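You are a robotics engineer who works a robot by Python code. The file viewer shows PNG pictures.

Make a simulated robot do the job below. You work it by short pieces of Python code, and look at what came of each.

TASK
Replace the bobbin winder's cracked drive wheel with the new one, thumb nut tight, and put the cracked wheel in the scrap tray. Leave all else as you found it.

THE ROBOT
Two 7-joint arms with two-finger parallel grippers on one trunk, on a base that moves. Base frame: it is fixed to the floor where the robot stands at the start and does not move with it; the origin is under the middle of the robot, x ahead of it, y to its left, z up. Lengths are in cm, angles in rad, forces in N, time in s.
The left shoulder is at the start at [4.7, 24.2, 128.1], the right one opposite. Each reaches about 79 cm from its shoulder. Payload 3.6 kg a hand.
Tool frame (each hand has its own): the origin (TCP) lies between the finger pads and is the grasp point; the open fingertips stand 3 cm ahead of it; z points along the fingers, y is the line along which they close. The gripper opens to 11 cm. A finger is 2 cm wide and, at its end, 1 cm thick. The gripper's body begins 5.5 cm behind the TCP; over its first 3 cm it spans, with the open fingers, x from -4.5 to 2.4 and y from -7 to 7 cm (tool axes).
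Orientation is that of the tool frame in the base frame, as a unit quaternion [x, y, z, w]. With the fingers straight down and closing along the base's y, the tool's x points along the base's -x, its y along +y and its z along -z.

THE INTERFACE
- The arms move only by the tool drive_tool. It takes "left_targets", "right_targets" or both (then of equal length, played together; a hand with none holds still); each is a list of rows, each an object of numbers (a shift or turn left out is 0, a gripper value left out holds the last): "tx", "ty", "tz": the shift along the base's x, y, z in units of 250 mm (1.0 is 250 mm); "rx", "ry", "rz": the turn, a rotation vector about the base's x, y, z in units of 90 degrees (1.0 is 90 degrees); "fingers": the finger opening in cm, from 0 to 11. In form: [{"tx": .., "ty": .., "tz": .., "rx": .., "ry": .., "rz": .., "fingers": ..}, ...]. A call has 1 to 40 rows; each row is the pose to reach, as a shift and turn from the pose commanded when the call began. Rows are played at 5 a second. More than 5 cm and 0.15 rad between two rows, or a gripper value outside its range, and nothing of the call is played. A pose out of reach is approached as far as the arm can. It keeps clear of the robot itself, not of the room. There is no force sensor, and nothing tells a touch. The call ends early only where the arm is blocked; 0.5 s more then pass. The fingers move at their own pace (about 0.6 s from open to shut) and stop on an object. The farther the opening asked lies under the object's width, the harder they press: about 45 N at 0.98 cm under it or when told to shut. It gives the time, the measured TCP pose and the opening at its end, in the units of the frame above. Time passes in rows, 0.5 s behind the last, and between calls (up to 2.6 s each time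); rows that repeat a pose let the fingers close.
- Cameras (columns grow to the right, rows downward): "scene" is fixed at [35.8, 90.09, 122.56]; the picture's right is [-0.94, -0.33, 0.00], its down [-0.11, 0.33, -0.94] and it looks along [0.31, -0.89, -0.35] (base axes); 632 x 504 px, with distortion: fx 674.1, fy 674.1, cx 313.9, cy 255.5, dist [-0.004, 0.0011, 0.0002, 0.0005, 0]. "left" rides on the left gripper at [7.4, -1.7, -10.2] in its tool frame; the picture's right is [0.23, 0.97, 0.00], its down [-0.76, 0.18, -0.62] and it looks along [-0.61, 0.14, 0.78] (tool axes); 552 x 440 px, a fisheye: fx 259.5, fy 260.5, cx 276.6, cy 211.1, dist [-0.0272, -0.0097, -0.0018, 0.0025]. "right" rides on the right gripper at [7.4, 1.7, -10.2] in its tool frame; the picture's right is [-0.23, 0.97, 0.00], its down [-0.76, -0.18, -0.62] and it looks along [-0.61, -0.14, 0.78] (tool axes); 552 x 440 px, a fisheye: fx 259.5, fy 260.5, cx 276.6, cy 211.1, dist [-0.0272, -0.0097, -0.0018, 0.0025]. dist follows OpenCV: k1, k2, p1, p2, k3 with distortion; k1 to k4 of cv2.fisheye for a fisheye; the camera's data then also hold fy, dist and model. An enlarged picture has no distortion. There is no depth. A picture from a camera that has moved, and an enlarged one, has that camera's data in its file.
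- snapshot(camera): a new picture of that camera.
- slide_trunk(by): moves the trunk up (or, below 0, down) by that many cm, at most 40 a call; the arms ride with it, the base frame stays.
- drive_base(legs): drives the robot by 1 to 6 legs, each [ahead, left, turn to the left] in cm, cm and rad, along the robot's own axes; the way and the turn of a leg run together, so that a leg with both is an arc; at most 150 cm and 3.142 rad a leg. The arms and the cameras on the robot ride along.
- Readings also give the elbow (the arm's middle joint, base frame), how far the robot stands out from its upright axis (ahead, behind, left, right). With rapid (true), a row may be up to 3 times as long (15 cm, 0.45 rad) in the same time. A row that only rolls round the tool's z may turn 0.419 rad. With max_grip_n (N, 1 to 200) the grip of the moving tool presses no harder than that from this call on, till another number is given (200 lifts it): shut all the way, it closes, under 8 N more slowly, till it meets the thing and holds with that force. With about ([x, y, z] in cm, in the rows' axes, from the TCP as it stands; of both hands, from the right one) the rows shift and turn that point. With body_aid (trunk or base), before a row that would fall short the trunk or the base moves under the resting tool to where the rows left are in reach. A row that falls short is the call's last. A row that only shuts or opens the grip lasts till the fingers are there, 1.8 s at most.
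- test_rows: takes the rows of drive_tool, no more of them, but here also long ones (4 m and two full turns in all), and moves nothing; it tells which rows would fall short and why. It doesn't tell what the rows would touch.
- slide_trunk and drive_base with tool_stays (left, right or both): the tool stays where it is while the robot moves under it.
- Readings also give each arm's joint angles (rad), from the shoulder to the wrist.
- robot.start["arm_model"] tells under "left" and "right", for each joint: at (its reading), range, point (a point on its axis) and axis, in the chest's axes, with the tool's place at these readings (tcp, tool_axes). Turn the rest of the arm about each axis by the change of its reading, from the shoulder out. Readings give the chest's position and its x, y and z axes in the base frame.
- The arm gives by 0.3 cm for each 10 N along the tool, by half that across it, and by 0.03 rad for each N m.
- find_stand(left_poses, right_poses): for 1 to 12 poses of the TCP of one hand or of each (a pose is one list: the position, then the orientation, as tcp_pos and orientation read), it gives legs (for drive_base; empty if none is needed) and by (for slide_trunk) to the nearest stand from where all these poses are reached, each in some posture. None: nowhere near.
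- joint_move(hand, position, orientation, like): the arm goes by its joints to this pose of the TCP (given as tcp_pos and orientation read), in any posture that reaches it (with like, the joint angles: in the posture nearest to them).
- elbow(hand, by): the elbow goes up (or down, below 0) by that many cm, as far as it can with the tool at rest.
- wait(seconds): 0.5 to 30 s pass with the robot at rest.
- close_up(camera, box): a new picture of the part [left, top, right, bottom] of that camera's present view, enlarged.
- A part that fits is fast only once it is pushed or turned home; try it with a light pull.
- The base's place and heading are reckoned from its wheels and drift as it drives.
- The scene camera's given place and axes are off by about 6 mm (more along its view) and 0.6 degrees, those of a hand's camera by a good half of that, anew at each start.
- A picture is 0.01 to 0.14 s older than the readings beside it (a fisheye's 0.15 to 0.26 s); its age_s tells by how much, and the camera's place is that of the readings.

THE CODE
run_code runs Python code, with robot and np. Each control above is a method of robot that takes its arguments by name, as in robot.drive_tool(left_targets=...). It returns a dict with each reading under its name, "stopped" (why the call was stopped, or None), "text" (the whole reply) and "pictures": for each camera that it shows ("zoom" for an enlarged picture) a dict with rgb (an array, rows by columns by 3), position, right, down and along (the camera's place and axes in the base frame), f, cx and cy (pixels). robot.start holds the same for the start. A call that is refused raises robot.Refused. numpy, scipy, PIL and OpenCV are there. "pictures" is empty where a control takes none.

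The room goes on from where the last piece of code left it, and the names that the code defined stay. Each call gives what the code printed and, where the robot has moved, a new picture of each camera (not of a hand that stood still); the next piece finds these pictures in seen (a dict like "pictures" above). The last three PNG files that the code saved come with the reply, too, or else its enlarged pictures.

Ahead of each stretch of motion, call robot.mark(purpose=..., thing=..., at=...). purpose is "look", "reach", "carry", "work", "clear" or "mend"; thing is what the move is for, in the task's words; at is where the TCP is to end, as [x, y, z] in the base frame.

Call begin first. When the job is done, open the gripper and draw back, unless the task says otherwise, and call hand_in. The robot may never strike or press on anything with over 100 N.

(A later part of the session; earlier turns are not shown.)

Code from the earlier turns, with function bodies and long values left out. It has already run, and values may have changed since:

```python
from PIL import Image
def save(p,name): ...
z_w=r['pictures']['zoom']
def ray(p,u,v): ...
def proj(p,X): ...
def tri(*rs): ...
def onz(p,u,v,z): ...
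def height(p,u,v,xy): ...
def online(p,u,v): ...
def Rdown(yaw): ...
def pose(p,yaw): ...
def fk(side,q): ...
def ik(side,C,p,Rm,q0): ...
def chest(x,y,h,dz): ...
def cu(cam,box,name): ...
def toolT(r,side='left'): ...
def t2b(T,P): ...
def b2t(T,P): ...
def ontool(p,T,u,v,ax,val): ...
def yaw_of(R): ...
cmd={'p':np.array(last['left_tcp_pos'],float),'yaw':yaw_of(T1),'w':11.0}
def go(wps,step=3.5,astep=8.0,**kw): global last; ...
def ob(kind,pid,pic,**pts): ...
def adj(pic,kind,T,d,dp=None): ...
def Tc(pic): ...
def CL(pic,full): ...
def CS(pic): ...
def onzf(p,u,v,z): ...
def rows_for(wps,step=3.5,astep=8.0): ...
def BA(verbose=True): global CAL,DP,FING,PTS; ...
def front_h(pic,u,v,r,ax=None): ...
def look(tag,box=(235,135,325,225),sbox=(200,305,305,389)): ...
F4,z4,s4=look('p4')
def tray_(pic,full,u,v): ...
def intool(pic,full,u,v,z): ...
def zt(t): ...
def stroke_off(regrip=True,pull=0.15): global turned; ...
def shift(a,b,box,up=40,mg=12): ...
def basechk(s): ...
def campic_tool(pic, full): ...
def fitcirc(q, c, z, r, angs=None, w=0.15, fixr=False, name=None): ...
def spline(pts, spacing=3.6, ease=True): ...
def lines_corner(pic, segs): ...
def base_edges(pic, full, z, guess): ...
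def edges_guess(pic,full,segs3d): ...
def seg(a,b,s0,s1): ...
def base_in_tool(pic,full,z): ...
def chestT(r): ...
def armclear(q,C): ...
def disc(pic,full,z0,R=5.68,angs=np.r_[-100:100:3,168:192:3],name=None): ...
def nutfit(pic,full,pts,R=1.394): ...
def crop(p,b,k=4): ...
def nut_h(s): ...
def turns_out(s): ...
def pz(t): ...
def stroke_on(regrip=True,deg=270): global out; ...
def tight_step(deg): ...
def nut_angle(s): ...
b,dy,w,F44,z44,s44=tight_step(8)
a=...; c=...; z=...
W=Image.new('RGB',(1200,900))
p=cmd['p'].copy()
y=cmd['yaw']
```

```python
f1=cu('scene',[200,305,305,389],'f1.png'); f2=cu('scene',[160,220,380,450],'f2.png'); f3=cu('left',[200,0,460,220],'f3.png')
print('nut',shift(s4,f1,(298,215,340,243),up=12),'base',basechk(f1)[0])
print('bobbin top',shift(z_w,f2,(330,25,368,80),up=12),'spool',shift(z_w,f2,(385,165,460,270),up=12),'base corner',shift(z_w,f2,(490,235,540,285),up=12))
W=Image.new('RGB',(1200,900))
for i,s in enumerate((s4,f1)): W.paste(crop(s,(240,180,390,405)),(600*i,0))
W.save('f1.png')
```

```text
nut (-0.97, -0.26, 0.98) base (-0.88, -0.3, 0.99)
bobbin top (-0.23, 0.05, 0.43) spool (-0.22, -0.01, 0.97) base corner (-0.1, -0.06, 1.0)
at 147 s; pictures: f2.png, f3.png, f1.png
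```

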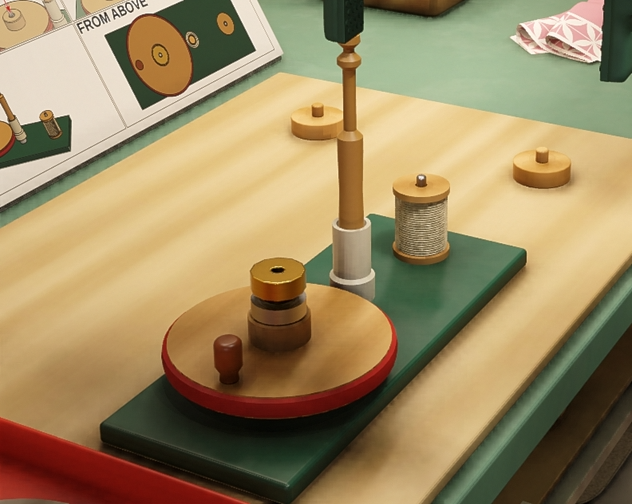

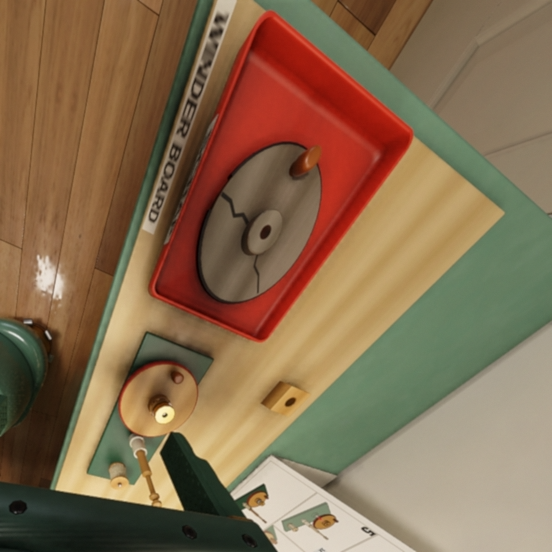

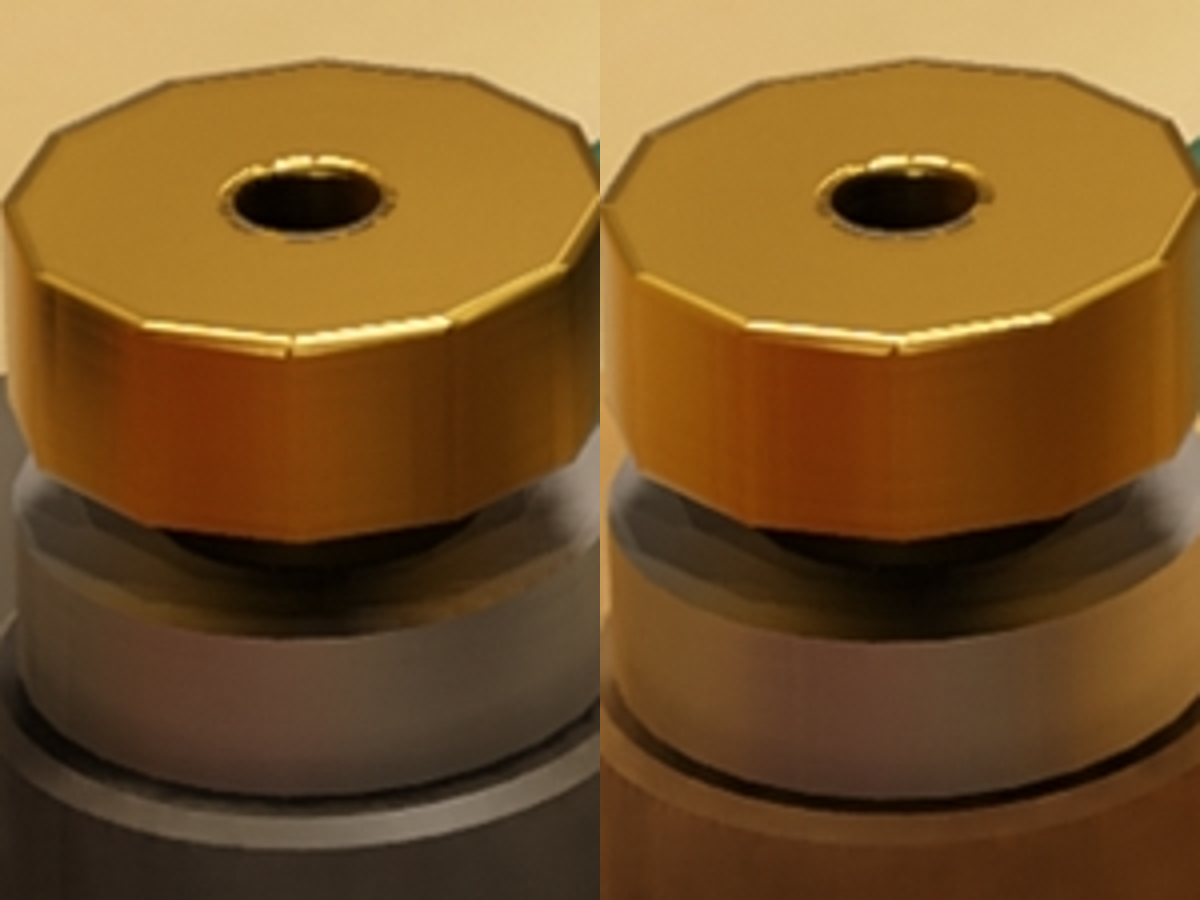

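Request:
hand_in()

```text
Handed in.
```

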